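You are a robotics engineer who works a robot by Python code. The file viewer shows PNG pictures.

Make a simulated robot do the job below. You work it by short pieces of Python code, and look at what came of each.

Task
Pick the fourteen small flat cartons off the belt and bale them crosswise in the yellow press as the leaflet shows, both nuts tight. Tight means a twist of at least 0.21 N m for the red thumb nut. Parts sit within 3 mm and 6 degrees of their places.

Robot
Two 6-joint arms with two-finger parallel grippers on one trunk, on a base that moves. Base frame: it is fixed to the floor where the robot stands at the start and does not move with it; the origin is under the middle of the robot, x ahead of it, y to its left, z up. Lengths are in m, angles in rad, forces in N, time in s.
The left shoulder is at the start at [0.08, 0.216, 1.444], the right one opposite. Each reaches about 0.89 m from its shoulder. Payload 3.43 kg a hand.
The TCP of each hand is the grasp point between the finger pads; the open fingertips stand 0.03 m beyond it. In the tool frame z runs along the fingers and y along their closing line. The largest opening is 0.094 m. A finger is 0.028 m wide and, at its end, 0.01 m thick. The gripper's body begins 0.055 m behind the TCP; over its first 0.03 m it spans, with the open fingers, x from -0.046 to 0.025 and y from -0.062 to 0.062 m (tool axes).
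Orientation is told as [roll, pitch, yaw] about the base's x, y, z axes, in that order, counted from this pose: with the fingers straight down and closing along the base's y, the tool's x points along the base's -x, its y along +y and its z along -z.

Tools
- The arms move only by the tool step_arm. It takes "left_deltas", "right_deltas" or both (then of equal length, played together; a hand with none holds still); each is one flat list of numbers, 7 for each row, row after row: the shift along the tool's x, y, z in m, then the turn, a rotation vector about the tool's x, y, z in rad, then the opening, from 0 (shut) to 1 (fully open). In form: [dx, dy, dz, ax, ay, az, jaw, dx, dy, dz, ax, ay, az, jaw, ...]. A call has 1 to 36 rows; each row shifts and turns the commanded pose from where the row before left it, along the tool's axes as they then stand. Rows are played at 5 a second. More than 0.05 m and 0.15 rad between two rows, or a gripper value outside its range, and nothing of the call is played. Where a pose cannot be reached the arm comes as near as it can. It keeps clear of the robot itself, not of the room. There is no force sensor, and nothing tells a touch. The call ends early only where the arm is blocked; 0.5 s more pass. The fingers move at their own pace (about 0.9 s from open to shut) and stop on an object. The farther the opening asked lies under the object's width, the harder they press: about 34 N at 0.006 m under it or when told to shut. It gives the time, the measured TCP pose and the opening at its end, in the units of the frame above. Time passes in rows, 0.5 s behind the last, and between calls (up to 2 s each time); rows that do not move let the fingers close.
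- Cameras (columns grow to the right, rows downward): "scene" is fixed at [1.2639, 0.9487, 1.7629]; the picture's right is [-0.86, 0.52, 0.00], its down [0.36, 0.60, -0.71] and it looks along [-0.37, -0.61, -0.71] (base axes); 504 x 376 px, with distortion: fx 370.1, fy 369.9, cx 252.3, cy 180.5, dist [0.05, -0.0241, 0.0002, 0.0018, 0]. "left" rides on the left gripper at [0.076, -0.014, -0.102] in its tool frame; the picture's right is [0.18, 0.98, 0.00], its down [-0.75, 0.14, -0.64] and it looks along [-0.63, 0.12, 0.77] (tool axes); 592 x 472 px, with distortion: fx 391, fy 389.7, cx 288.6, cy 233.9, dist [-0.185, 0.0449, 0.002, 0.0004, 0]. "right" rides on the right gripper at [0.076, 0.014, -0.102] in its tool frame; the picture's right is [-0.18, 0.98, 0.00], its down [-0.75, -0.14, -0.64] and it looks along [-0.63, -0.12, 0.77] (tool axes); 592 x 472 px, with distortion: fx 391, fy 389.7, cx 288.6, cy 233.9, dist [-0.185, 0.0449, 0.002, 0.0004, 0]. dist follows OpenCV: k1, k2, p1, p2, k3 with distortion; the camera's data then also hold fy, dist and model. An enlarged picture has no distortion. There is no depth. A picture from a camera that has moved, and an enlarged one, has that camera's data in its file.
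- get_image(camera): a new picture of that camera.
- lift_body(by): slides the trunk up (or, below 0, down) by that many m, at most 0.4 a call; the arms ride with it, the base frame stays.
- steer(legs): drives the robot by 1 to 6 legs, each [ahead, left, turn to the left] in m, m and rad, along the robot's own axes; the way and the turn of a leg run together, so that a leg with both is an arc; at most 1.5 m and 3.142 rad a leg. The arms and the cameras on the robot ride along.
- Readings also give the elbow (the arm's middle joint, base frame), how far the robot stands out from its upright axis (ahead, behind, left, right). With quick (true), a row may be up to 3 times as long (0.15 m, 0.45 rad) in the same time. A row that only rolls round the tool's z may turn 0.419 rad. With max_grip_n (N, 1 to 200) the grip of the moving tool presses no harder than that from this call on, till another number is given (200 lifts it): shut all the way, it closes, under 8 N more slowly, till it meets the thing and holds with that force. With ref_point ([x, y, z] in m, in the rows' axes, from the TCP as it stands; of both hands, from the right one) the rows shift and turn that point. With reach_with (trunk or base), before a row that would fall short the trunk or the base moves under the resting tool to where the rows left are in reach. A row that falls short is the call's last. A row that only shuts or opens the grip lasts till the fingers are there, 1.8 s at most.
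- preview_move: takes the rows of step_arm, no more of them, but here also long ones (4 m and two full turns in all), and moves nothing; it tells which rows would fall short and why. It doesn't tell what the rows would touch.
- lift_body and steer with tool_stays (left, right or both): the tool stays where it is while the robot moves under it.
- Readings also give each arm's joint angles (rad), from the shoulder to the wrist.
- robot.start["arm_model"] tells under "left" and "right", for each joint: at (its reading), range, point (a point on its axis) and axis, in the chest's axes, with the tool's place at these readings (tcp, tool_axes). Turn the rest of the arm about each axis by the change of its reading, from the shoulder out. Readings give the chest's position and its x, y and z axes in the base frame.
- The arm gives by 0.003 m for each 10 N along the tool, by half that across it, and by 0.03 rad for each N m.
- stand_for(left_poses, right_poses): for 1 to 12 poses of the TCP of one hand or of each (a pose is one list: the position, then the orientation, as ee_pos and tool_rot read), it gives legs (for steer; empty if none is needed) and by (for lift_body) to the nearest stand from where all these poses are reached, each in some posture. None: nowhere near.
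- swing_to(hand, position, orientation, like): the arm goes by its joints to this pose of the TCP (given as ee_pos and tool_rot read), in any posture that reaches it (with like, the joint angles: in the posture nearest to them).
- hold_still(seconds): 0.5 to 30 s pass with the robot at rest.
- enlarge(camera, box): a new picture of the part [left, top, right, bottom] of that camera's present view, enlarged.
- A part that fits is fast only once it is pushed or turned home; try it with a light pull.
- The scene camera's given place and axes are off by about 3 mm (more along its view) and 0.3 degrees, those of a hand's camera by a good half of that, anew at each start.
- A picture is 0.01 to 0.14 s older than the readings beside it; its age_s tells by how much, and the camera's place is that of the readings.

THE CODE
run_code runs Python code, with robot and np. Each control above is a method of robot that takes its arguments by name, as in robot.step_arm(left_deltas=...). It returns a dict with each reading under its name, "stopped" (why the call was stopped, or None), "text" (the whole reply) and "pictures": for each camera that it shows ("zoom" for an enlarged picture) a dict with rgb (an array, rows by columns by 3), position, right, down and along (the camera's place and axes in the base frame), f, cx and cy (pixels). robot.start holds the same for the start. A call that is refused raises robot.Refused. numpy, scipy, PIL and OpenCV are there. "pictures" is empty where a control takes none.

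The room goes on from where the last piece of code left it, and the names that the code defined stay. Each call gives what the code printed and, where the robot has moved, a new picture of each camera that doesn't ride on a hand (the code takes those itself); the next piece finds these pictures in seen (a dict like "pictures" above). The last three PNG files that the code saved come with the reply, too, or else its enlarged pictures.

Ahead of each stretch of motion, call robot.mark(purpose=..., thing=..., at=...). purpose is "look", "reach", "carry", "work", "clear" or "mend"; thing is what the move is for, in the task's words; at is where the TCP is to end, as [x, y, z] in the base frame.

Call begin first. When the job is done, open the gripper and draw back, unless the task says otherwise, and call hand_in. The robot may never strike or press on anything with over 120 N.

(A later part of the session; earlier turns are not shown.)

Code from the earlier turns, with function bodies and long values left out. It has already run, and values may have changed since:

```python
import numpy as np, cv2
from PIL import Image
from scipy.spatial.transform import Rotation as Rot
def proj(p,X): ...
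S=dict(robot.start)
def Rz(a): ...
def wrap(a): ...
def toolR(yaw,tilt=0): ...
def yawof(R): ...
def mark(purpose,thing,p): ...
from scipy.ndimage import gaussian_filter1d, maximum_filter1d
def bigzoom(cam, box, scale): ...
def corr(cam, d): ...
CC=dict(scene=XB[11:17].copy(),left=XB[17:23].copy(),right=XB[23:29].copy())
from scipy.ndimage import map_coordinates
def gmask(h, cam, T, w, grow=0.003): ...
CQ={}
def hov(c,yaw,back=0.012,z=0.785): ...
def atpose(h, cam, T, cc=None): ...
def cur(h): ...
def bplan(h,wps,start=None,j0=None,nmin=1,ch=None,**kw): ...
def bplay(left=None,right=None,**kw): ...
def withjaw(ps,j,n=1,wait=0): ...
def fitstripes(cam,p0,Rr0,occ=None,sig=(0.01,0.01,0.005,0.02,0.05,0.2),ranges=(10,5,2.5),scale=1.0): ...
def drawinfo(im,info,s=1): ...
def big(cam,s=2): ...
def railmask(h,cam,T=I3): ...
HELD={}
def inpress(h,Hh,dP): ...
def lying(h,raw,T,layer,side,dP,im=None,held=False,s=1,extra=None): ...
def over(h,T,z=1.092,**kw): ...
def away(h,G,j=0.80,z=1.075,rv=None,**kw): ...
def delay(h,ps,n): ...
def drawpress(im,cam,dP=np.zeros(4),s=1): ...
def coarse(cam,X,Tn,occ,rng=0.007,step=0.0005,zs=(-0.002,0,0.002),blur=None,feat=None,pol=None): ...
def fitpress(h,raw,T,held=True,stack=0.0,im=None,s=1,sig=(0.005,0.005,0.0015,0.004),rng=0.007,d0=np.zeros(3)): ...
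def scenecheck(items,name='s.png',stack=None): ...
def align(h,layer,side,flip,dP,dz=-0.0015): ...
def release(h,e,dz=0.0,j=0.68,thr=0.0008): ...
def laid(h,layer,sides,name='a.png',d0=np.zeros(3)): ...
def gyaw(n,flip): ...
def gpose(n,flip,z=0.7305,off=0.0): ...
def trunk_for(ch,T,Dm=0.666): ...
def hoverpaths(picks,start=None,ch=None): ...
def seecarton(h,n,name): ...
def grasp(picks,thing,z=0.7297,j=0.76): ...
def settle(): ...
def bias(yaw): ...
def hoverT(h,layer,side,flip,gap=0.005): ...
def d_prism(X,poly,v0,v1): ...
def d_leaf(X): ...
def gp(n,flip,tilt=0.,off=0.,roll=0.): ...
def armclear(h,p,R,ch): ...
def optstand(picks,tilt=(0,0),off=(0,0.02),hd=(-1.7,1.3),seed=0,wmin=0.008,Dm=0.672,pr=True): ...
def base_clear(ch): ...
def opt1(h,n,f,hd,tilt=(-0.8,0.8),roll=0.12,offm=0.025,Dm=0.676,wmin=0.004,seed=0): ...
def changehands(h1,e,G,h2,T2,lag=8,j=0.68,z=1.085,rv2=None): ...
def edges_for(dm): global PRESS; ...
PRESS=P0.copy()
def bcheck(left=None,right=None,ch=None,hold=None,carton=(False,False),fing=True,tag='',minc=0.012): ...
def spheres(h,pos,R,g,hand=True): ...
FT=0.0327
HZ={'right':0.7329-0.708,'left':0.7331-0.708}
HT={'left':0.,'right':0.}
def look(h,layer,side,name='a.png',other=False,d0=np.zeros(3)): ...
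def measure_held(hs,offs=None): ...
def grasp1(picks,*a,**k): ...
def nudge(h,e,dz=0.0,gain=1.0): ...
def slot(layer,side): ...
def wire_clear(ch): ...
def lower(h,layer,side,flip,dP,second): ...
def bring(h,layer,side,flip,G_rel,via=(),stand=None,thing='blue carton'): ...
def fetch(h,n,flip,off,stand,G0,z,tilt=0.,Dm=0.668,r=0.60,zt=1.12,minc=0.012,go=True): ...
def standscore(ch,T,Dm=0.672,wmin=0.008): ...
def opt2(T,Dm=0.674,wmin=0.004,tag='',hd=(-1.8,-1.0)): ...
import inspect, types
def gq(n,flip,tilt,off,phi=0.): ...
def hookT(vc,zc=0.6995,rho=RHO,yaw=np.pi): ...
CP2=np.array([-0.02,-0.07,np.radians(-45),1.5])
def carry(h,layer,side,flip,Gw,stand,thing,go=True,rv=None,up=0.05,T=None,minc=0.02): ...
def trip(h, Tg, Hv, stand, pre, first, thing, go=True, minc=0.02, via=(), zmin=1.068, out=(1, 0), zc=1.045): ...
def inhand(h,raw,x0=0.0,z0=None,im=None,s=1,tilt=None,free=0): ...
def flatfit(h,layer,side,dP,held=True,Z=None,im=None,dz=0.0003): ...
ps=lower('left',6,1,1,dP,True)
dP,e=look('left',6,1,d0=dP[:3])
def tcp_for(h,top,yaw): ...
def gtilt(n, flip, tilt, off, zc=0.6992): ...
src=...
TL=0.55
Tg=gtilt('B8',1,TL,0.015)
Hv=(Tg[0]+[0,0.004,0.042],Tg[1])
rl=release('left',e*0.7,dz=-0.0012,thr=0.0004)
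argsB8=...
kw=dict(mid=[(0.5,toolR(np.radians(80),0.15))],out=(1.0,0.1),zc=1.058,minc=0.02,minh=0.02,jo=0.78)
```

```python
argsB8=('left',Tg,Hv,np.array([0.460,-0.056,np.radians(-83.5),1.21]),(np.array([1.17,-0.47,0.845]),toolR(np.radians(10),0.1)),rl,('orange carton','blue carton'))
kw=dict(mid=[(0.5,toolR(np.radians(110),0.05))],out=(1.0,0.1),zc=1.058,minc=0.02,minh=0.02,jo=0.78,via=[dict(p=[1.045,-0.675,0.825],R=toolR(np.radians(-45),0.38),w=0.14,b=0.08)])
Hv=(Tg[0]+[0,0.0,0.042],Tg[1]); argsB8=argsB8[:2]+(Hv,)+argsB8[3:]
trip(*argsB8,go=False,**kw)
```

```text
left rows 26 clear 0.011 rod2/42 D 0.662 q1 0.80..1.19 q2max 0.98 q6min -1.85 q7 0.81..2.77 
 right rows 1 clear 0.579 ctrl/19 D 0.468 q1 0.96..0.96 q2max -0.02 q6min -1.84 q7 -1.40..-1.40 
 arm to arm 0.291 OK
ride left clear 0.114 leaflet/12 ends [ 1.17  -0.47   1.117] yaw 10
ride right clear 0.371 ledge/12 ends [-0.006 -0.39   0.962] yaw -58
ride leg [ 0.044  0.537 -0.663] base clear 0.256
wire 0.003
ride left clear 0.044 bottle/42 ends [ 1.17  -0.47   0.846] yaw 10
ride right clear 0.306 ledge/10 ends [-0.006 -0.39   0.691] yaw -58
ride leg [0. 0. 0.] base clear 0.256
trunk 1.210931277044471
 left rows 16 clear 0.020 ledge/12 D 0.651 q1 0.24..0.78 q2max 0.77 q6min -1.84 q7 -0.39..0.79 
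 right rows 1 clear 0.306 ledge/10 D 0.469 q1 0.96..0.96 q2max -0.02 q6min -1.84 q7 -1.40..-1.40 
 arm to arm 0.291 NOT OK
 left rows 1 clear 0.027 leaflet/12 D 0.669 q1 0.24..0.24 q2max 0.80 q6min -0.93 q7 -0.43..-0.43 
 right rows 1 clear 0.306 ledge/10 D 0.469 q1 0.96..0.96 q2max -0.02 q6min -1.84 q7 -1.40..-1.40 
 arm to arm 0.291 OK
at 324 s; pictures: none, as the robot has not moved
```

```python
Hv=(Tg[0]+[0,-0.006,0.040],Tg[1]); argsB8=argsB8[:2]+(Hv,)+argsB8[3:]; kw['minh']=0.018; kw['via']=[dict(p=[1.05,-0.685,0.825],R=toolR(np.radians(-45),0.36),w=0.14,b=0.08)]
if trip(*argsB8,**kw):
    Z=bigzoom('left',[100,0,492,300],2); T=cur('left'); cam=atpose('left',Z,T); occ=gmask('left',cam,T,S['left_gripper_width'],0.0)|railmask('left',cam); c=CQ['B8']
    p,R,info=fitstripes(cam,np.r_[c[:2],0.708],Rz(c[3]),occ,sig=(0.01,0.01,0.0005,0.001,0.001,0.03),scale=1,ranges=(20,8,3)); im=Z['rgb'].copy(); drawinfo(im,info); Image.fromarray(im).save('a.png')
    print(p.round(4),c,np.degrees(np.arctan2(R[1,0],R[0,0])),info['n'],info['med'])
scenecheck([(6,-1),(6,1)])
```

```text
left rows 26 clear 0.011 rod2/42 D 0.662 q1 0.80..1.19 q2max 0.98 q6min -1.85 q7 0.81..2.77 
 right rows 1 clear 0.579 ctrl/19 D 0.468 q1 0.96..0.96 q2max -0.02 q6min -1.84 q7 -1.40..-1.40 
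 arm to arm 0.291 OK
ride left clear 0.114 leaflet/12 ends [ 1.17  -0.47   1.117] yaw 10
ride right clear 0.371 ledge/12 ends [-0.006 -0.39   0.962] yaw -58
ride leg [ 0.044  0.537 -0.663] base clear 0.256
wire 0.003
ride left clear 0.044 bottle/42 ends [ 1.17  -0.47   0.846] yaw 10
ride right clear 0.306 ledge/10 ends [-0.006 -0.39   0.691] yaw -58
ride leg [0. 0. 0.] base clear 0.256
trunk 1.210931277044471
 left rows 16 clear 0.027 leaflet/12 D 0.657 q1 0.24..0.78 q2max 0.80 q6min -1.84 q7 -0.39..0.79 
 right rows 1 clear 0.306 ledge/10 D 0.469 q1 0.96..0.96 q2max -0.02 q6min -1.84 q7 -1.40..-1.40 
 arm to arm 0.291 OK
 left rows 1 clear 0.027 leaflet/12 D 0.669 q1 0.24..0.24 q2max 0.80 q6min -0.93 q7 -0.43..-0.43 
 right rows 1 clear 0.306 ledge/10 D 0.469 q1 0.96..0.96 q2max -0.02 q6min -1.84 q7 -1.40..-1.40 
 arm to arm 0.291 OK
left t 325.3 p [0.6953 0.0684 1.0105] yaw 179.6 w 0.064 err mm [ 0.1  0.6 -0.2] rot [-0. -0. -0.]
left t 330.5 p [ 0.7806 -0.1329  1.1178] yaw 48.0 w 0.0731 err mm [1.  0.7 0.5] rot [-0.004 -0.002  0.001]
drove to [ 0.4633 -0.052  -1.4518  1.4816] aim [ 0.46  -0.056 -1.457  1.482] dt 4.1 stands out [0.547, 0.41, 0.702, 0.555]
ride left clear 0.034 bottle/45 ends [ 1.176 -0.462  0.836] yaw 10
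ride right clear 0.303 ledge/9 ends [-0.002 -0.388  0.68 ] yaw -58
ride leg [0. 0. 0.] base clear 0.262
trunk 1.200692545952448
 left rows 16 clear 0.026 ledge/12 D 0.658 q1 0.22..0.78 q2max 0.82 q6min -1.83 q7 -0.38..0.79 
 right rows 1 clear 0.303 ledge/9 D 0.469 q1 0.96..0.96 q2max -0.02 q6min -1.83 q7 -1.40..-1.40 
 arm to arm 0.291 OK
 left rows 1 clear 0.029 leaflet/12 D 0.669 q1 0.23..0.23 q2max 0.82 q6min -0.95 q7 -0.42..-0.42 
 right rows 1 clear 0.303 ledge/9 D 0.469 q1 0.96..0.96 q2max -0.02 q6min -1.83 q7 -1.40..-1.40 
 arm to arm 0.291 OK
trunk [ 0.4621 -0.0501 -1.4519  1.2   ] dt 4.0
left t 342.7 p [ 0.8899 -0.7844  0.7747] yaw -89.7 w 0.0731 err mm [-0.2 -0.1  0.3] rot [ 0.002 -0.    -0.001]
[ 0.8916 -0.8023  0.7098] [ 0.8902 -0.8025  0.706   1.5776] 90.07620558496025 68 0.29872761913710105
scene press seen off by mm [ 1.1 -0.6  0. ] deg 0.05 n 217 med 0.18 inl 0.78 coarse [4.5 2.  2. ] 0.67/0.66
scene: layer 6 side -1 off by mm [0.3 0.4 0. ] deg 0.06 n 86 med 0.27 inl 0.99
scene: layer 6 side 1 off by mm [ 0.4  1.  -0. ] deg 0.04 n 86 med 0.38 inl 0.87
at 343 s; pictures: scene, a.png, s.png
```

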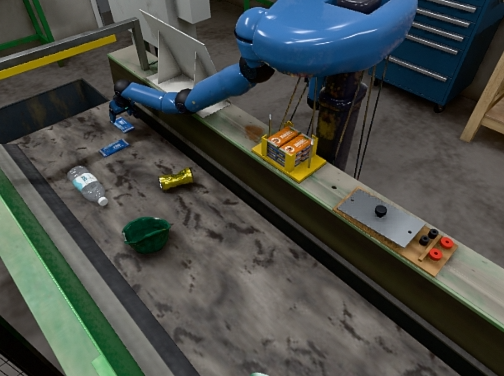

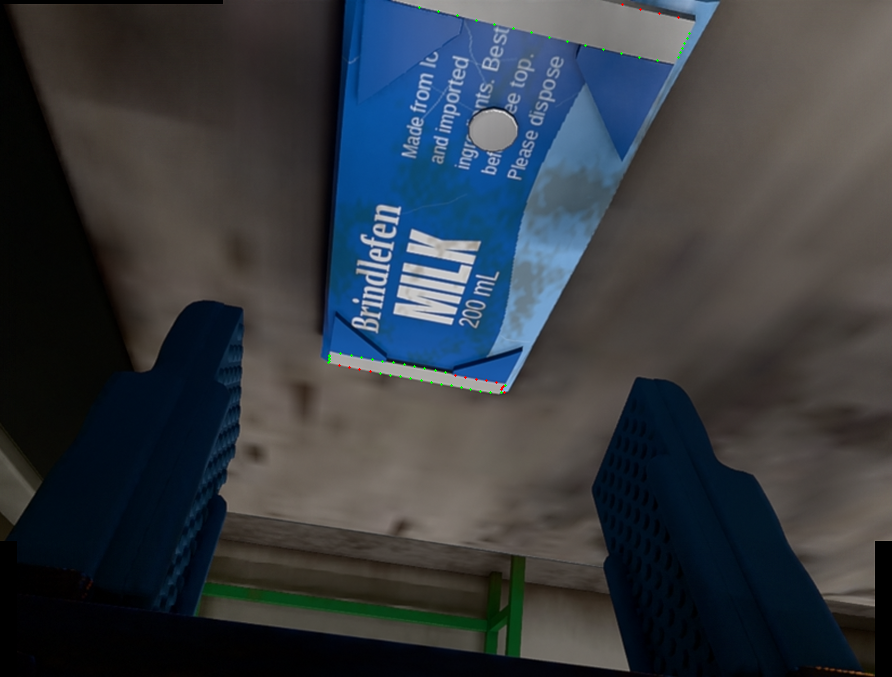

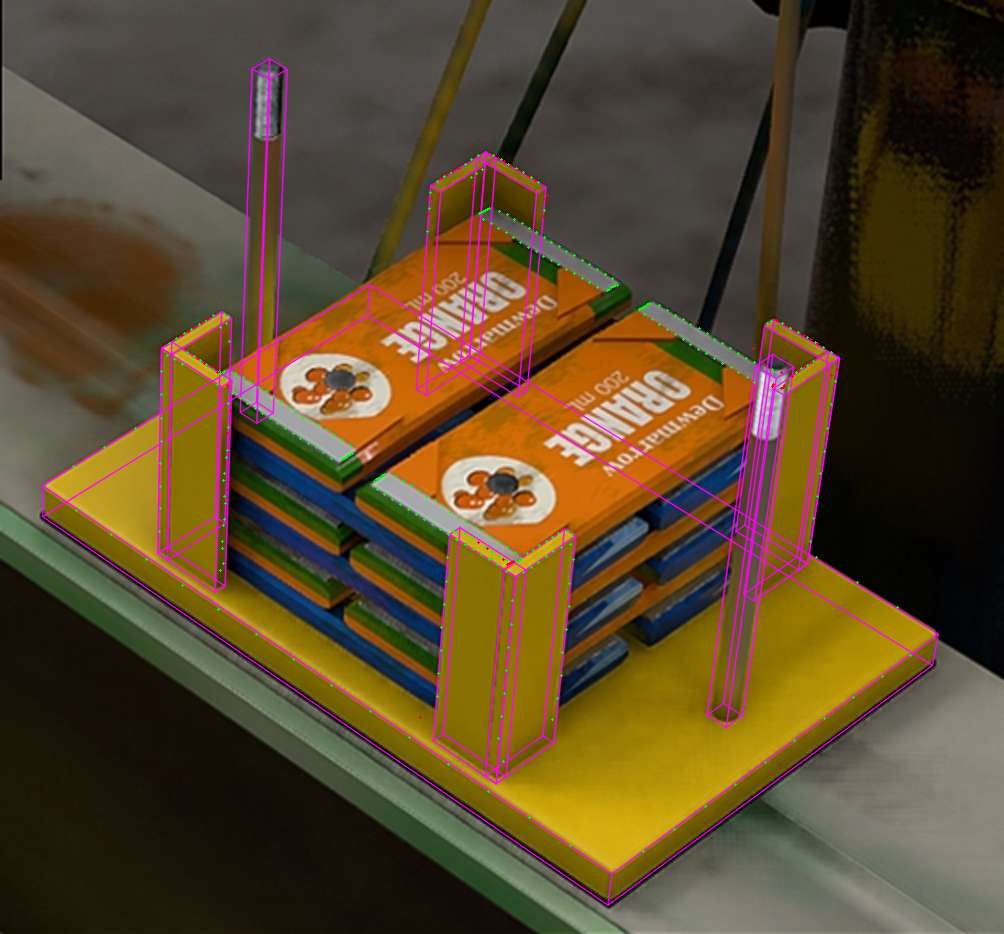

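```python
CQ['B8']=np.r_[p[:2],0.708,np.arctan2(R[1,0],R[0,0])*0.5+0.5*c[3]]
Tg=gtilt('B8',1,TL,0.015)
ps=bplan('left',[dict(p=Tg[0]+[0,0,0.015],R=Tg[1],j=0.74,v=0.025,b=0.01),dict(p=Tg[0],v=0.012)]); ps=withjaw(ps,0,wait=1)
if bcheck(ps,minc=0.02):
    mark('reach','blue carton',Tg[0]); bplay(ps,max_grip_n=16)
    T=cur('left'); HZ['left']=T[0][2]-0.708; HT['left']=float(np.arccos(-T[1][2,2])); x0=-(T[0][1]-CQ['B8'][1]); print(HZ,HT,x0)
    measure_held(['left'],{'left':-x0})
    Z=bigzoom('left',[195,0,425,300],2); cam=atpose('left',Z,T); p,R,info=fitstripes(cam,np.r_[CQ['B8'][:2],0.708],Rz(CQ['B8'][3]),railmask('left',cam),scale=1,ranges=(20,8,3)); print(p.round(4),Rot.from_matrix(R).as_euler('xyz',degrees=True).round(2),info['n'],info['med'])
```

```text
left rows 6 clear 0.028 ledge/12 D 0.669 q1 0.22..0.23 q2max 0.83 q6min -1.06 q7 -0.43..-0.39 
 right rows 1 clear 0.303 ledge/9 D 0.469 q1 0.96..0.96 q2max -0.01 q6min -1.84 q7 -1.40..-1.40 
 arm to arm 0.291 OK
left t 345.8 p [ 0.8913 -0.7777  0.7346] yaw -89.7 w 0.0542 err mm [-0.2  0.5  0.2] rot [-0.005 -0.002  0.002]
{'right': np.float64(0.02722287205408247), 'left': np.float64(0.02662251022604123)} {'left': 0.5553648825915953, 'right': 0.0} -0.024608074910815958
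left in hand x mm: [(np.float64(-25.3), 32, 1.24), (np.float64(-26.8), 16, 0.36)]
[ 0.8922 -0.8023  0.7086] [ 0.29  0.02 89.88] 87 0.32458828381011534
at 346 s; pictures: scene, h.png
```

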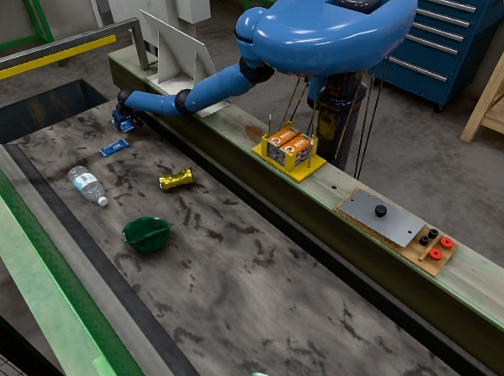

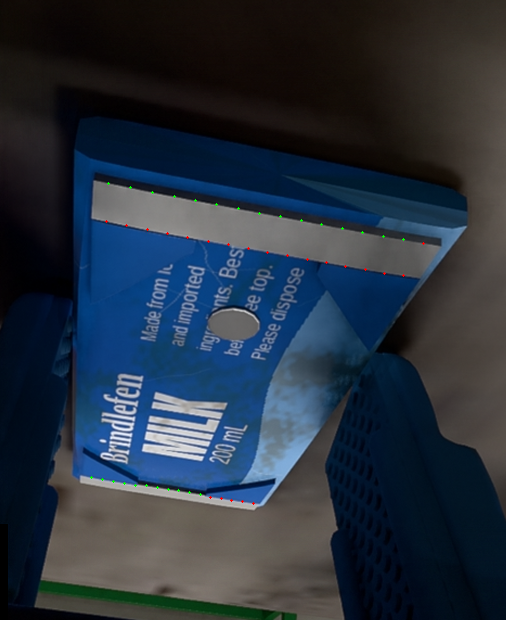

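```python
HZ['left']=0.0260; measure_held(['left'],{'left':0.0246})
src=inspect.getsource(carry).replace("b=0.03),w2]","b=0.03),*via,w2]").replace("minc=0.02)","minc=0.02,via=())").replace("w2=dict(p=Gw[0],R=Gw[1])","w2=dict(p=Gw[0],R=Gw[1],w=0.14)")
open('carry_src.py','w').write(src); exec(compile(src,'carry_src.py','exec'))
tl=HT['left']; Gw=(np.array([1.23,-0.47,0.85]),toolR(np.radians(10),tl)); vi=[dict(p=[1.075,-0.70,0.83],R=toolR(np.radians(-45),tl),w=0.14,b=0.08)]
carry('left',7,1,1,Gw,CP2,'blue carton',up=0.04,via=vi,go=False,minc=0.015)
print(hoverT('left',7,1,1)[0],np.degrees(yawof(hoverT('left',7,1,1)[1])))
```

```text
left in hand x mm: [(np.float64(-24.6), 32, 1.19), (np.float64(-25.1), 16, 0.34)]
 left rows 16 clear 0.014 bottle/53 D 0.664 q1 0.23..0.73 q2max 0.80 q6min -1.53 q7 -0.41..0.83 
 right rows 1 clear 0.303 ledge/9 D 0.469 q1 0.96..0.96 q2max -0.01 q6min -1.84 q7 -1.40..-1.40 
 arm to arm 0.291 NOT OK
ride left clear 0.020 bottle/52 ends [ 1.23 -0.47  1.15] yaw 10
ride right clear 0.304 ledge/9 ends [-0.003 -0.388  0.981] yaw -58
ride leg [0. 0. 0.] base clear 0.263
ride left clear 0.120 press/53 ends [0.843 0.075 1.15 ] yaw 48
ride right clear 0.377 press/12 ends [-0.177 -0.623  0.981] yaw -20
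ride leg [-0.196 -0.45   0.666] base clear 0.263
 left rows 11 clear 0.027 rod1/53 D 0.608 q1 0.56..0.72 q2max 0.72 q6min -1.93 q7 0.87..1.70 
 right rows 1 clear 0.582 ctrl/27 D 0.470 q1 0.96..0.96 q2max -0.01 q6min -1.84 q7 -1.40..-1.40 
 arm to arm 0.291 OK
[0.7068 0.0143 1.0288] 89.67906783780825
at 346 s; pictures: h.png
```

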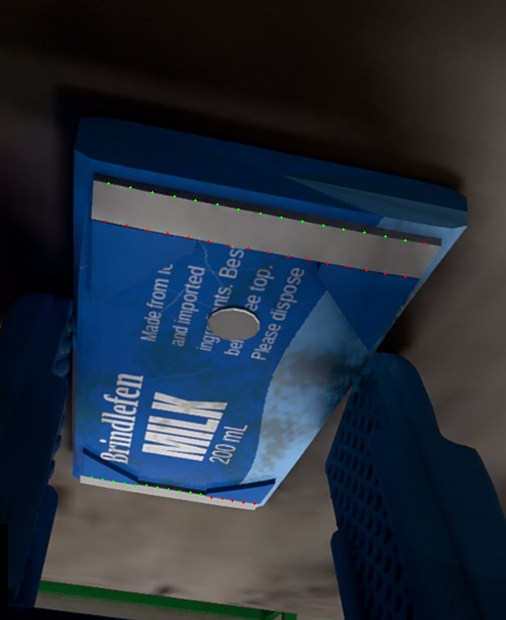

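```python
Gw=(np.array([1.23,-0.47,0.862]),toolR(np.radians(10),tl)); vi=[dict(p=[1.075,-0.70,0.838],R=toolR(np.radians(-45),tl),w=0.14,b=0.08)]
if carry('left',7,1,1,Gw,CP2,'blue carton',up=0.04,via=vi,minc=0.018):
    dP,e=look('left',7,1)
    scenecheck([(6,-1)])
```

```text
left rows 16 clear 0.018 ledge/12 D 0.664 q1 0.23..0.73 q2max 0.80 q6min -1.56 q7 -0.41..0.82 
 right rows 1 clear 0.303 ledge/9 D 0.469 q1 0.96..0.96 q2max -0.01 q6min -1.84 q7 -1.40..-1.40 
 arm to arm 0.291 NOT OK
ride left clear 0.032 bottle/52 ends [ 1.23  -0.47   1.162] yaw 10
ride right clear 0.304 ledge/9 ends [-0.003 -0.388  0.981] yaw -58
ride leg [0. 0. 0.] base clear 0.263
ride left clear 0.130 press/53 ends [0.843 0.075 1.162] yaw 48
ride right clear 0.377 press/12 ends [-0.177 -0.623  0.981] yaw -20
ride leg [-0.196 -0.45   0.666] base clear 0.263
 left rows 11 clear 0.027 rod1/53 D 0.608 q1 0.56..0.72 q2max 0.73 q6min -1.93 q7 0.86..1.70 
 right rows 1 clear 0.582 ctrl/27 D 0.470 q1 0.96..0.96 q2max -0.01 q6min -1.84 q7 -1.40..-1.40 
 arm to arm 0.291 OK
at 346 s; pictures: none, as the robot has not moved
```

```python
vi=[dict(p=[0.96,-0.785,0.80],R=toolR(np.radians(-75),tl),w=0.14,b=0.04),dict(p=[1.12,-0.69,0.845],R=toolR(np.radians(-38),tl),w=0.14,b=0.08)]
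if carry('left',7,1,1,Gw,CP2,'blue carton',up=0.03,via=vi,minc=0.02):
    dP,e=look('left',7,1)
    scenecheck([(6,-1)])
```

```text
left rows 16 clear 0.024 bottle/53 D 0.664 q1 0.23..0.73 q2max 0.88 q6min -1.56 q7 -0.41..0.82 
 right rows 1 clear 0.303 ledge/9 D 0.469 q1 0.96..0.96 q2max -0.01 q6min -1.84 q7 -1.40..-1.40 
 arm to arm 0.291 OK
ride left clear 0.032 bottle/52 ends [ 1.23  -0.47   1.162] yaw 10
ride right clear 0.304 ledge/9 ends [-0.003 -0.388  0.981] yaw -58
ride leg [0. 0. 0.] base clear 0.263
ride left clear 0.130 press/53 ends [0.843 0.075 1.162] yaw 48
ride right clear 0.377 press/12 ends [-0.177 -0.623  0.981] yaw -20
ride leg [-0.196 -0.45   0.666] base clear 0.263
 left rows 11 clear 0.027 rod1/53 D 0.608 q1 0.56..0.72 q2max 0.73 q6min -1.93 q7 0.86..1.70 
 right rows 1 clear 0.582 ctrl/27 D 0.470 q1 0.96..0.96 q2max -0.01 q6min -1.84 q7 -1.40..-1.40 
 arm to arm 0.291 OK
left t 349.5 p [ 1.2327 -0.4713  0.8605] yaw 10.2 w 0.0542 err mm [ 2.7 -1.3 -1.5] rot [0.    0.001 0.003]
trunk [ 0.463  -0.0525 -1.4519  1.501 ] dt 4.1
drove to [-0.0284 -0.0712 -0.7879  1.5008] aim [-0.02  -0.07  -0.785  1.5  ] dt 4.2 stands out [0.571, 0.41, 0.744, 0.556]
 left rows 11 clear 0.027 rod1/53 D 0.614 q1 0.56..0.72 q2max 0.74 q6min -1.91 q7 0.86..1.70 
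 right rows 1 clear 0.591 ctrl/27 D 0.470 q1 0.96..0.96 q2max -0.01 q6min -1.83 q7 -1.40..-1.40 
 arm to arm 0.291 OK
left t 360.7 p [0.7084 0.0149 1.0295] yaw 89.9 w 0.0542 err mm [1.7 0.6 0.7] rot [ 0.001 -0.003  0.002]
left in hand x mm: [(np.float64(-24.5), 32, 1.16), (np.float64(-24.9), 16, 0.34)]
left press seen off by mm [-0.7  2.8  1. ] deg -0.08 n 86 med 0.32 inl 0.72 coarse [-1.5  3.5  0. ] 0.64/0.58
>> held carton off its place by mm [ 2.4 -1.1 14.2] deg 0.09
scene press seen off by mm [ 0.9 -0.7  0. ] deg 0.05 n 215 med 0.21 inl 0.77 coarse [1.5 0.5 0. ] 0.60/0.60
scene: layer 6 side -1 off by mm [0.5 0.5 0. ] deg -0.14 n 74 med 0.22 inl 0.82
at 361 s; pictures: scene, a.png, s.png
```

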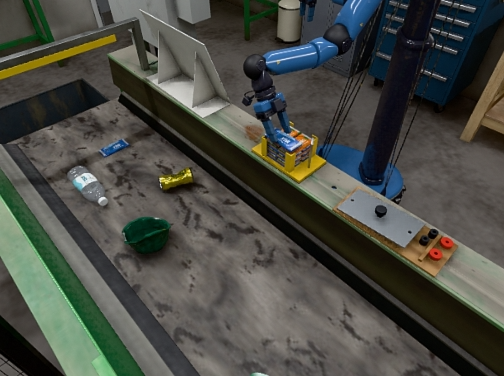

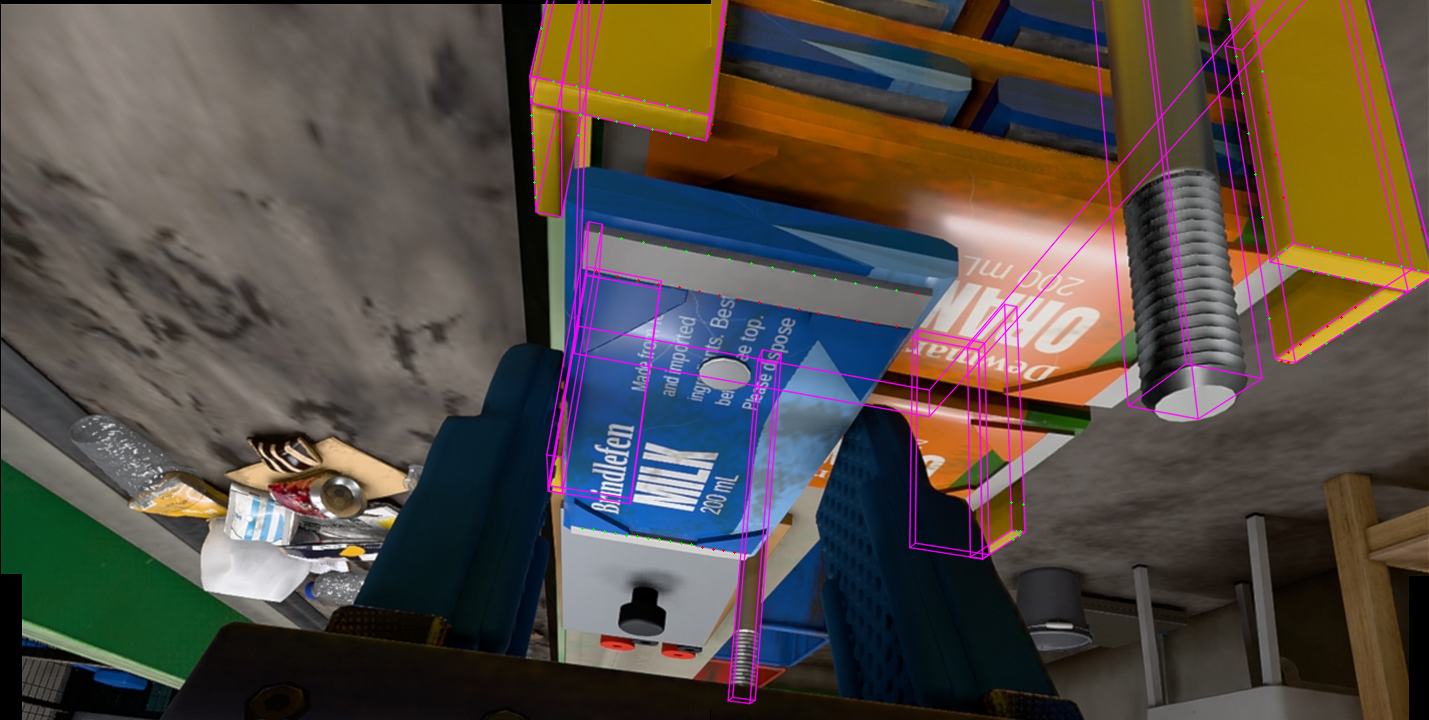

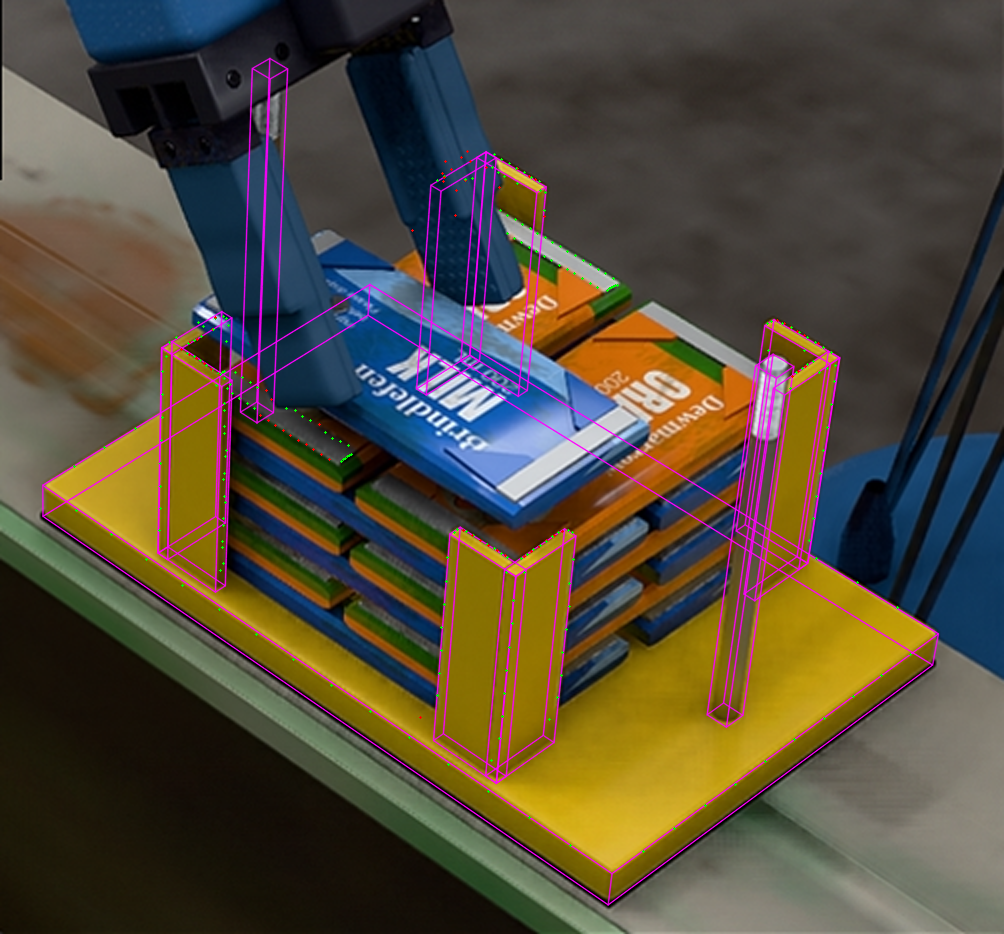

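```python
def sceneheld(h,layer,side,name='s.png'):
    Zs=bigzoom('scene',[248,108,332,186],6); im=big(Zs); cam=corr(Zs,CC['scene']); dS=np.array([0.00095,-0.0007,0]); T=cur(h); top,yw=slot(layer,side); p0=T[0]+T[1]@HELD[h][0]+dS
    p,R,info=fitstripes(cam,p0,Rz(yw),None,sig=(0.01,0.01,0.0001,0.001,0.001,0.1),scale=1,ranges=(10,5,2)); drawinfo(im,info,2); Image.fromarray(im).save(name)
    print('scene: held off by mm',(Rz(-PRESS[3])@(p-top-dS)*1000).round(1),'deg %.2f'%np.degrees(wrap(np.arctan2(R[1,0],R[0,0])-yw)),info['n'],'%.2f %.2f'%(info['med'],info['inl']))
sceneheld('left',7,1)
```

```text
scene: held off by mm [ 4.2  0.  15.1] deg -0.01 64 0.14 0.86
at 361 s; pictures: s.png
```

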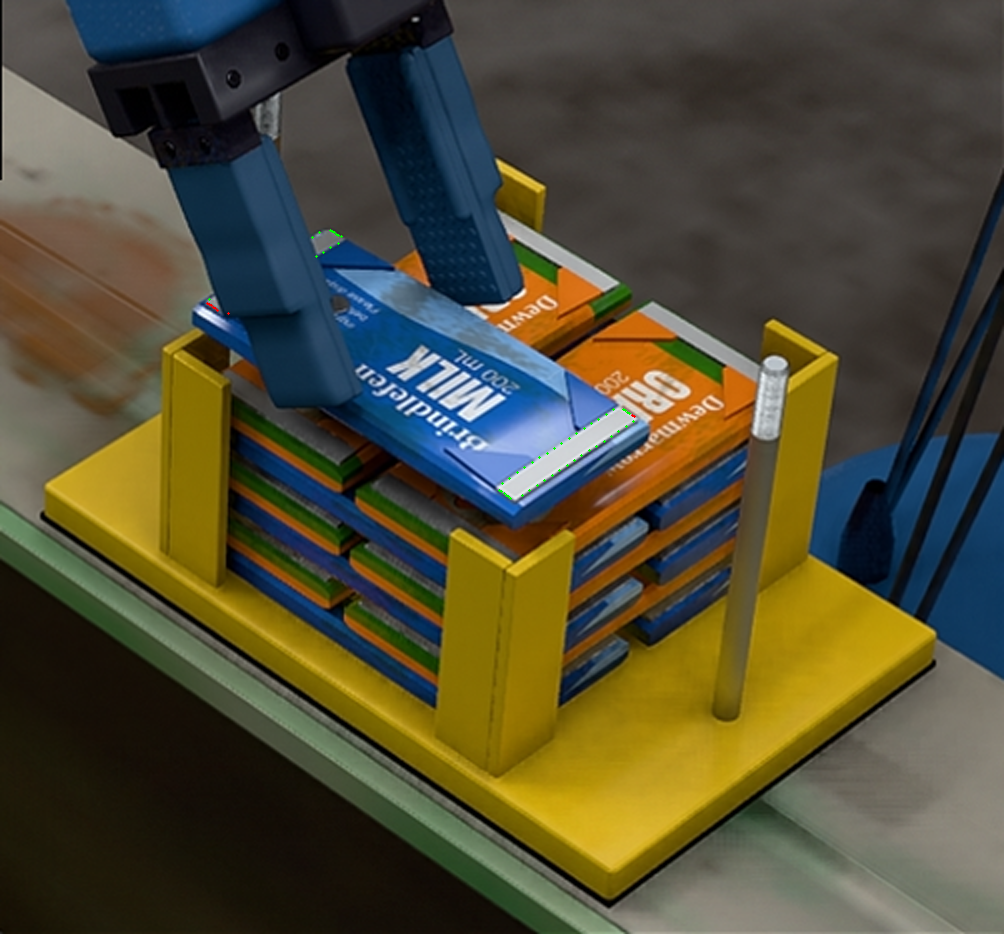

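```python
ps=lower('left',7,1,1,dP+[-0.0004,-0.0002,0,0],False); bplay(ps); dP,e=look('left',7,1,d0=dP[:3]); sceneheld('left',7,1)
```

```text
left t 361.9 p [0.7051 0.015  1.0147] yaw 89.8 w 0.0542 err mm [-0.9 -0.7 -0.9] rot [-0.     0.    -0.001]
left in hand x mm: [(np.float64(-24.5), 32, 1.17), (np.float64(-24.9), 16, 0.34)]
left press seen off by mm [-1.   3.3  0.7] deg -0.07 n 95 med 0.51 inl 0.58 coarse [-0. -0.  0.] 0.68/0.56
>> held carton off its place by mm [-0.6 -1.6 -0.4] deg 0.05
scene: held off by mm [ 0.6 -0.4  0.3] deg 0.10 64 0.14 0.88
at 362 s; pictures: scene, a.png, s.png
```

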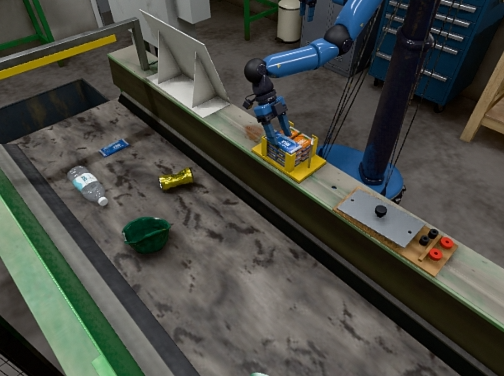

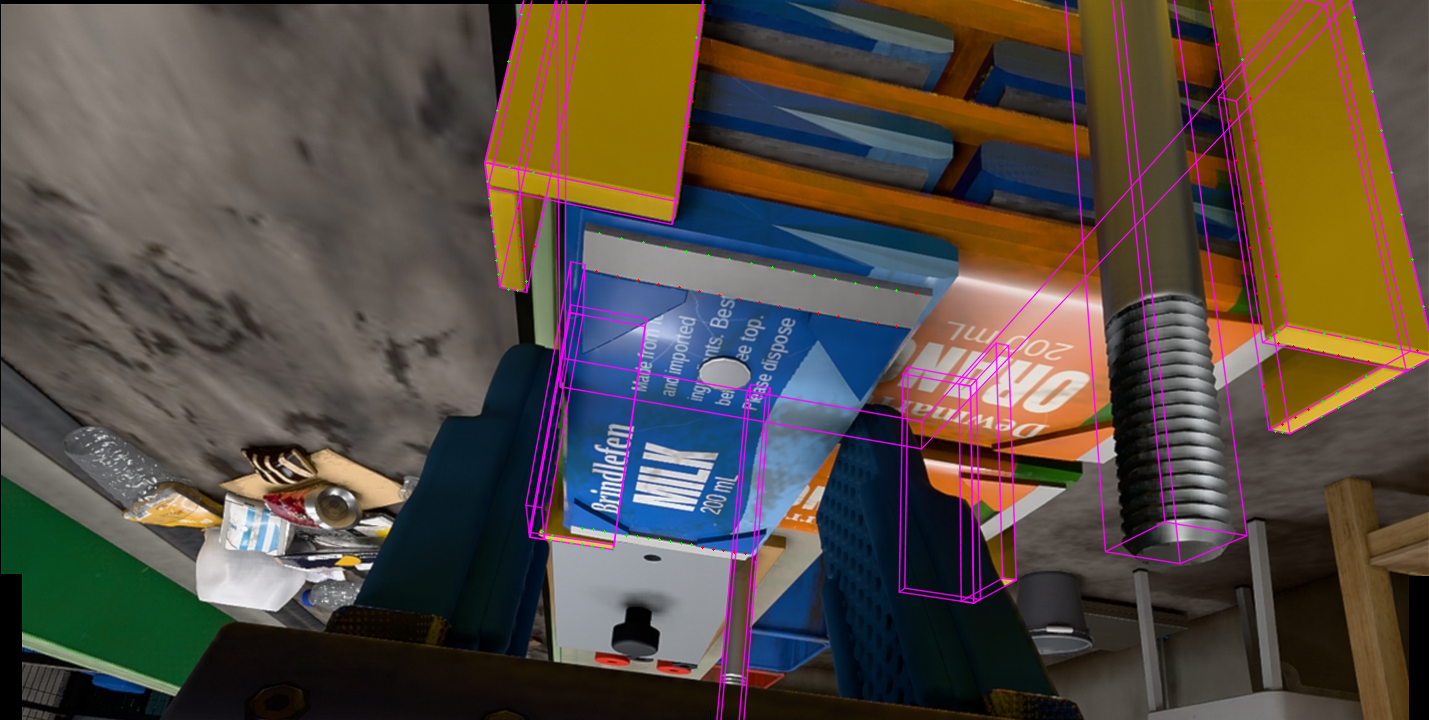

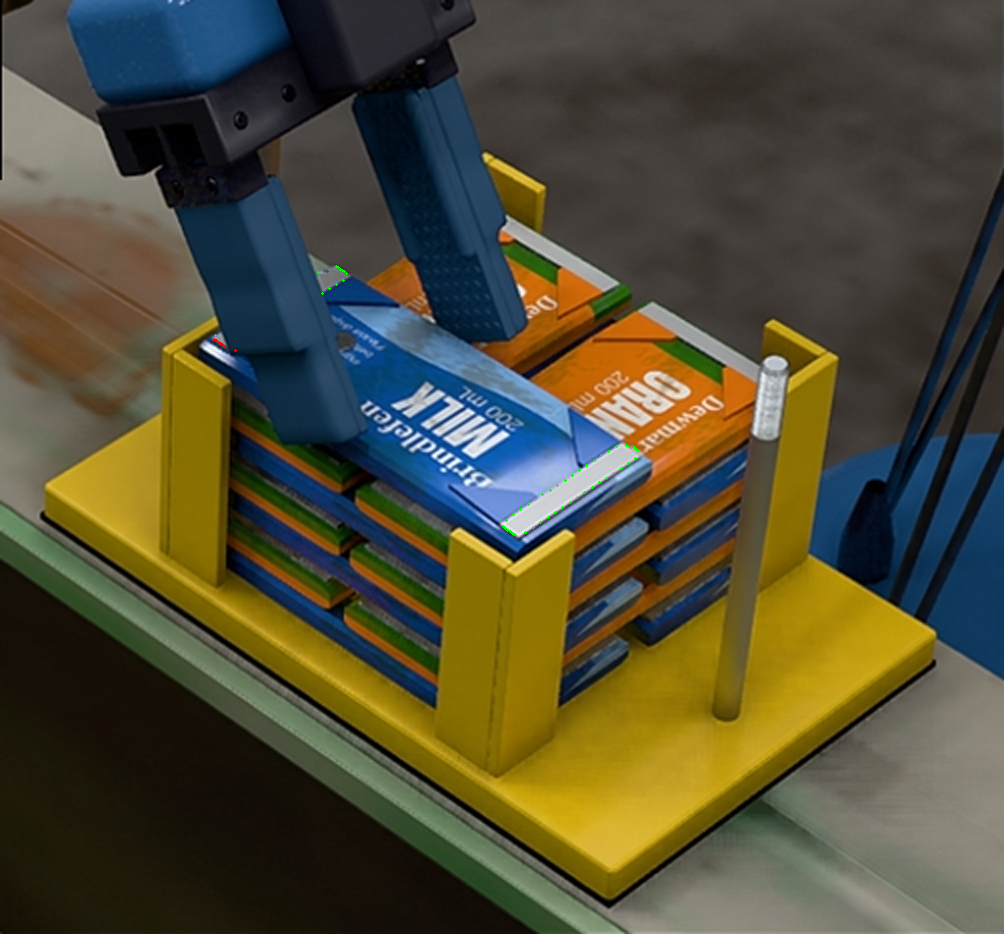

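```python
Zt=bigzoom('left',[420,80,592,260],4); camt=corr(atpose('left',Zt,cur('left')),np.zeros(6)); Image.fromarray(Zt['rgb']).save('t.png')
rod=PRESS[:3]+dP[:3]+Rz(PRESS[3])@[0,-PRESS[9],0]; dcam=camt['position']-rod; dcam[2]=0; dcam/=np.linalg.norm(dcam)
zz=np.arange(1.005,1.04,0.00005); uv=proj(camt,np.c_[np.tile(rod[:2]+0.004*dcam[:2],(len(zz),1)),zz]); pr_=map_coordinates(Zt['rgb'].mean(2),[uv[:,1],uv[:,0]],order=1)
from scipy.signal import find_peaks
pk,_=find_peaks(-gaussian_filter1d(pr_,3),prominence=3); print(zz[pk].round(4),np.diff(zz[pk]*1000).round(2))
src=open('trip_src2.py').read().replace("trunk(c1[3]); bplay(**{h:bplan(h,[*via,dict(p=Hv[0],R=Hv[1],j=jo)])}); return True","trunk(c1[3])\n    if hover: bplay(**{h:bplan(h,[*via,dict(p=Hv[0],R=Hv[1],j=jo)])})\n    return True").replace("mid=())","mid=(),hover=True)")
open('trip_src3.py','w').write(src); exec(compile(src,'trip_src3.py','exec'))
Tg=gpose('B7',0,z=0.7338,off=0.008); Hv=hov(Tg[0],0.0,back=0.010,z=0.795)
rl=release('left',np.zeros(3))
argsB7=('left',Tg,Hv,np.array([0.452,-0.092,np.radians(-83),1.14]),Hv,rl,('blue carton','blue carton'))
kw=dict(out=(0.9,0.0),zc=1.06,minc=0.02,minh=0.02,jo=0.8,hover=False)
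trip(*argsB7,go=False,**kw)
```

```text
[1.0137 1.0152 1.0165 1.0177 1.019  1.0202 1.0215 1.0227 1.024  1.0252 1.0265 1.0278 1.029  1.0302 1.0315 1.0327 1.034  1.0352 1.0378] [1.45 1.3  1.25 1.3  1.2  1.3  1.2  1.3  1.2  1.25 1.3  1.2  1.25 1.25 1.2  1.3  1.2  2.65]
 left rows 15 clear 0.019 rod1/40 D 0.640 q1 0.40..0.59 q2max 0.89 q6min -1.89 q7 1.04..1.73 
 right rows 1 clear 0.591 ctrl/27 D 0.470 q1 0.96..0.96 q2max -0.01 q6min -1.83 q7 -1.40..-1.40 
 arm to arm 0.291 OK
ride left clear 0.075 leaflet/28 ends [ 0.987 -0.679  1.156] yaw 0
ride right clear 0.387 ledge/12 ends [-0.012 -0.431  0.981] yaw -58
ride leg [ 0.233  0.429 -0.661] base clear 0.222
wire 0.010
ride left clear 0.023 leaflet/8 ends [ 0.987 -0.679  0.815] yaw 0
ride right clear 0.310 ledge/8 ends [-0.012 -0.431  0.64 ] yaw -58
ride leg [0. 0. 0.] base clear 0.222
trunk 1.16
 left rows 2 clear 0.037 ledge/12 D 0.638 q1 0.40..0.40 q2max 0.88 q6min -1.85 q7 1.04..1.04 
 right rows 1 clear 0.310 ledge/8 D 0.470 q1 0.96..0.96 q2max -0.01 q6min -1.83 q7 -1.40..-1.40 
 arm to arm 0.291 OK
 left rows 1 clear 0.044 ledge/12 D 0.661 q1 0.42..0.42 q2max 0.89 q6min -1.62 q7 1.03..1.03 
 right rows 1 clear 0.310 ledge/8 D 0.470 q1 0.96..0.96 q2max -0.01 q6min -1.83 q7 -1.40..-1.40 
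 arm to arm 0.291 OK
at 362 s; pictures: t.png
```

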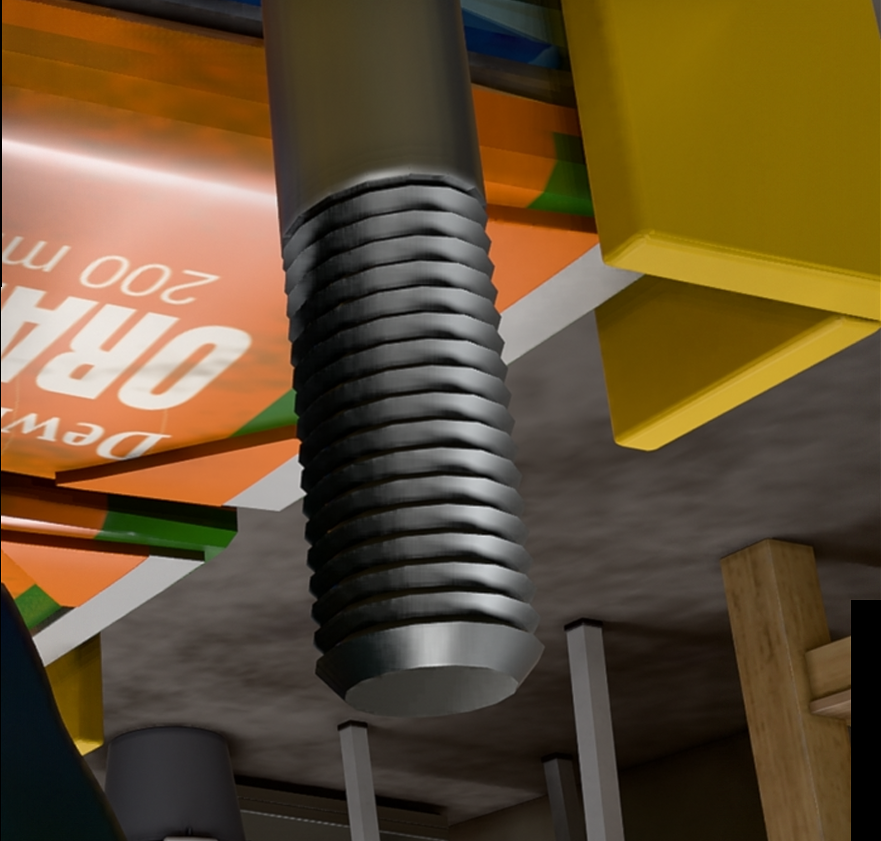

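```python
if trip(*argsB7,**kw): seecarton('left','B7','a.png')
scenecheck([(7,1)])
```

```text
left rows 15 clear 0.019 rod1/40 D 0.640 q1 0.40..0.59 q2max 0.89 q6min -1.89 q7 1.04..1.73 
 right rows 1 clear 0.591 ctrl/27 D 0.470 q1 0.96..0.96 q2max -0.01 q6min -1.83 q7 -1.40..-1.40 
 arm to arm 0.291 OK
ride left clear 0.075 leaflet/28 ends [ 0.987 -0.679  1.156] yaw 0
ride right clear 0.387 ledge/12 ends [-0.012 -0.431  0.981] yaw -58
ride leg [ 0.233  0.429 -0.661] base clear 0.222
wire 0.010
ride left clear 0.023 leaflet/8 ends [ 0.987 -0.679  0.815] yaw 0
ride right clear 0.310 ledge/8 ends [-0.012 -0.431  0.64 ] yaw -58
ride leg [0. 0. 0.] base clear 0.222
trunk 1.16
 left rows 2 clear 0.037 ledge/12 D 0.638 q1 0.40..0.40 q2max 0.88 q6min -1.85 q7 1.04..1.04 
 right rows 1 clear 0.310 ledge/8 D 0.470 q1 0.96..0.96 q2max -0.01 q6min -1.83 q7 -1.40..-1.40 
 arm to arm 0.291 OK
 left rows 1 clear 0.044 ledge/12 D 0.661 q1 0.42..0.42 q2max 0.89 q6min -1.62 q7 1.03..1.03 
 right rows 1 clear 0.310 ledge/8 D 0.470 q1 0.96..0.96 q2max -0.01 q6min -1.83 q7 -1.40..-1.40 
 arm to arm 0.291 OK
left t 362.6 p [0.7051 0.0148 1.0142] yaw 89.8 w 0.0638 err mm [ 0.1 -0.2 -0.5] rot [ 0.  0. -0.]
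left t 365.9 p [ 0.7551 -0.2066  1.1554] yaw 37.7 w 0.075 err mm [-0.7 -0.7 -0.5] rot [-0.     0.004 -0.003]
drove to [ 0.4543 -0.0846 -1.4364  1.501 ] aim [ 0.452 -0.092 -1.449  1.501] dt 3.1 stands out [0.701, 0.406, 0.508, 0.557]
ride left clear 0.034 leaflet/8 ends [ 0.998 -0.666  0.816] yaw 1
ride right clear 0.304 ledge/8 ends [-0.003 -0.431  0.641] yaw -57
ride leg [0. 0. 0.] base clear 0.229
trunk 1.16
 left rows 3 clear 0.044 ledge/12 D 0.643 q1 0.38..0.40 q2max 0.89 q6min -1.86 q7 1.05..1.06 
 right rows 1 clear 0.304 ledge/8 D 0.469 q1 0.96..0.96 q2max -0.01 q6min -1.84 q7 -1.40..-1.40 
 arm to arm 0.291 OK
 left rows 1 clear 0.052 ledge/12 D 0.666 q1 0.39..0.39 q2max 0.91 q6min -1.59 q7 1.04..1.04 
 right rows 1 clear 0.304 ledge/8 D 0.469 q1 0.96..0.96 q2max -0.01 q6min -1.84 q7 -1.40..-1.40 
 arm to arm 0.291 OK
trunk [ 0.4564 -0.0854 -1.4359  1.1609] dt 4.6
left B7 [ 1.0083 -0.6775  0.7073] moved mm [3.7 1.6] deg -0.4 n 88 med 0.20 inl 0.95 0.74/0.62
scene press seen off by mm [ 0.8 -0.7  0. ] deg 0.06 n 209 med 0.19 inl 0.76 coarse [ 1.5 -0.5  2. ] 0.71/0.71
scene: layer 7 side 1 off by mm [ 0.6 -0.1 -0. ] deg -0.13 n 88 med 0.28 inl 0.94
at 374 s; pictures: scene, a.png, s.png
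```

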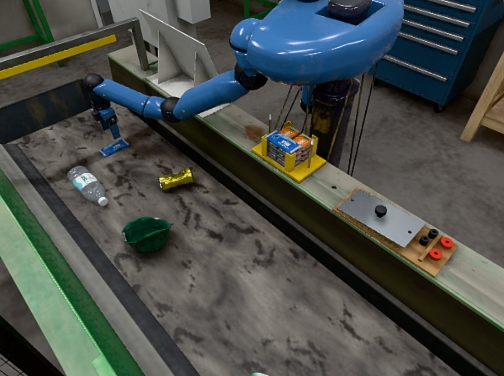

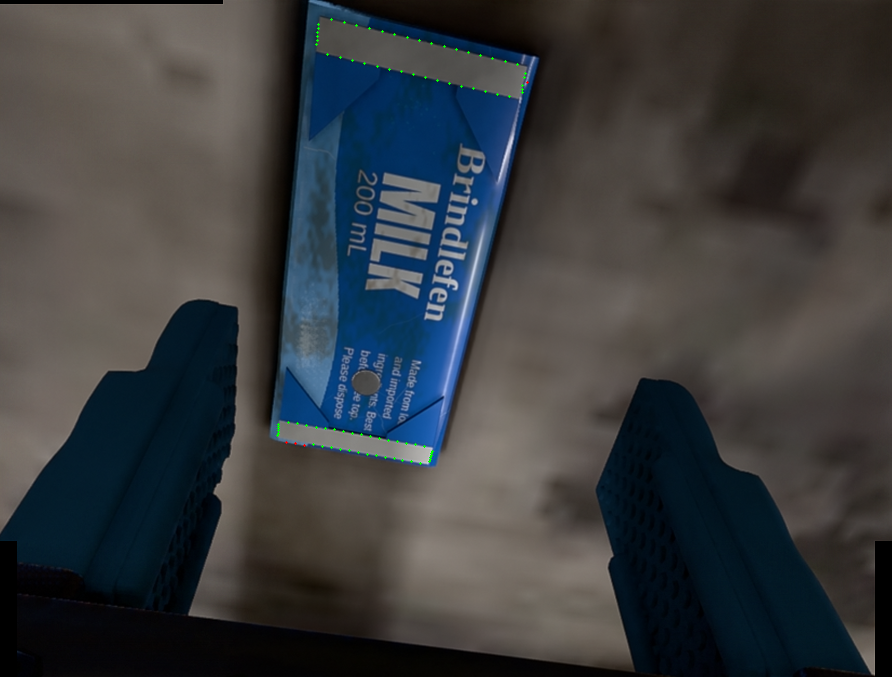

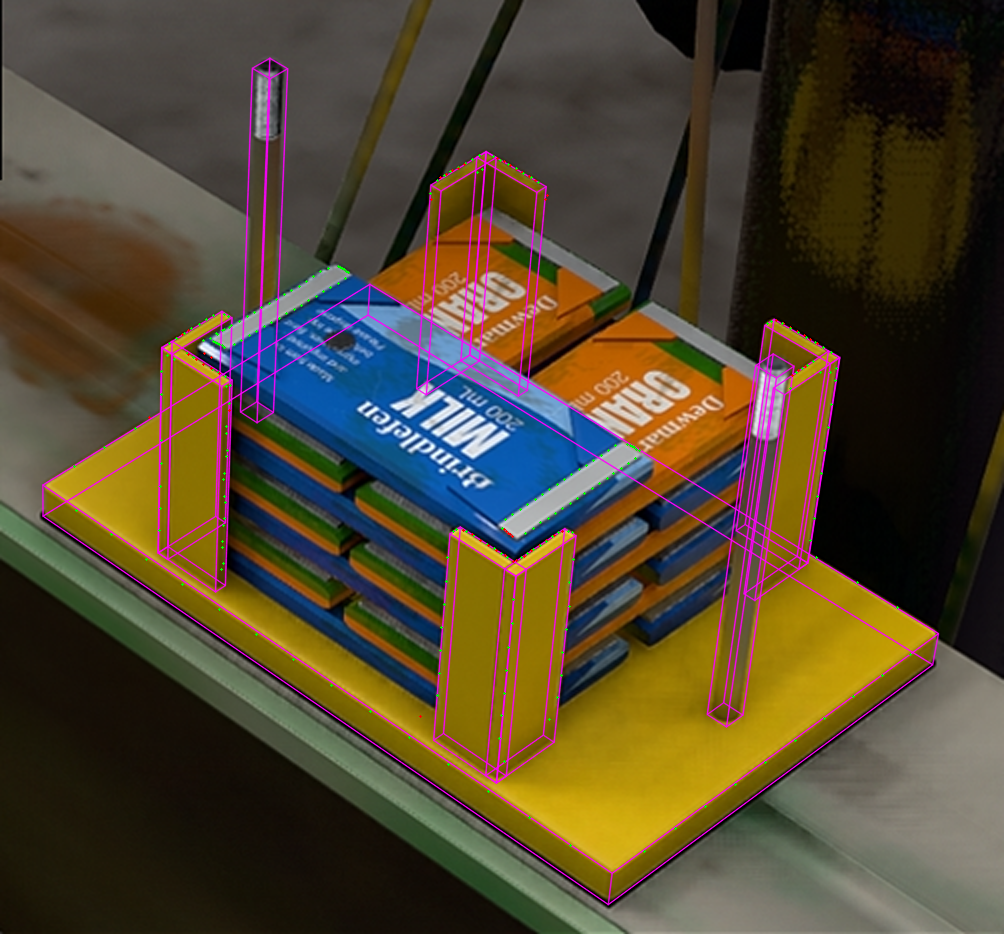

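```python
ZT1=bigzoom('scene',[325,175,462,285],6); Image.fromarray(ZT1['rgb']).resize((ZT1['rgb'].shape[1]*2,ZT1['rgb'].shape[0]*2),Image.BICUBIC).save('a.png'); print(ZT1['rgb'].shape)
cT=corr(ZT1,CC['scene'])
u0=proj(cT,[0.667,0.56,0.925]).astype(int); sub=ZT1['rgb'][u0[1]-130:u0[1]+130,u0[0]-150:u0[0]+150]; Image.fromarray(sub).resize((1200,1040),Image.BICUBIC).save('b.png'); print(u0)
```

```text
(656, 805, 3)
[645 387]
at 374 s; pictures: a.png, b.png
```

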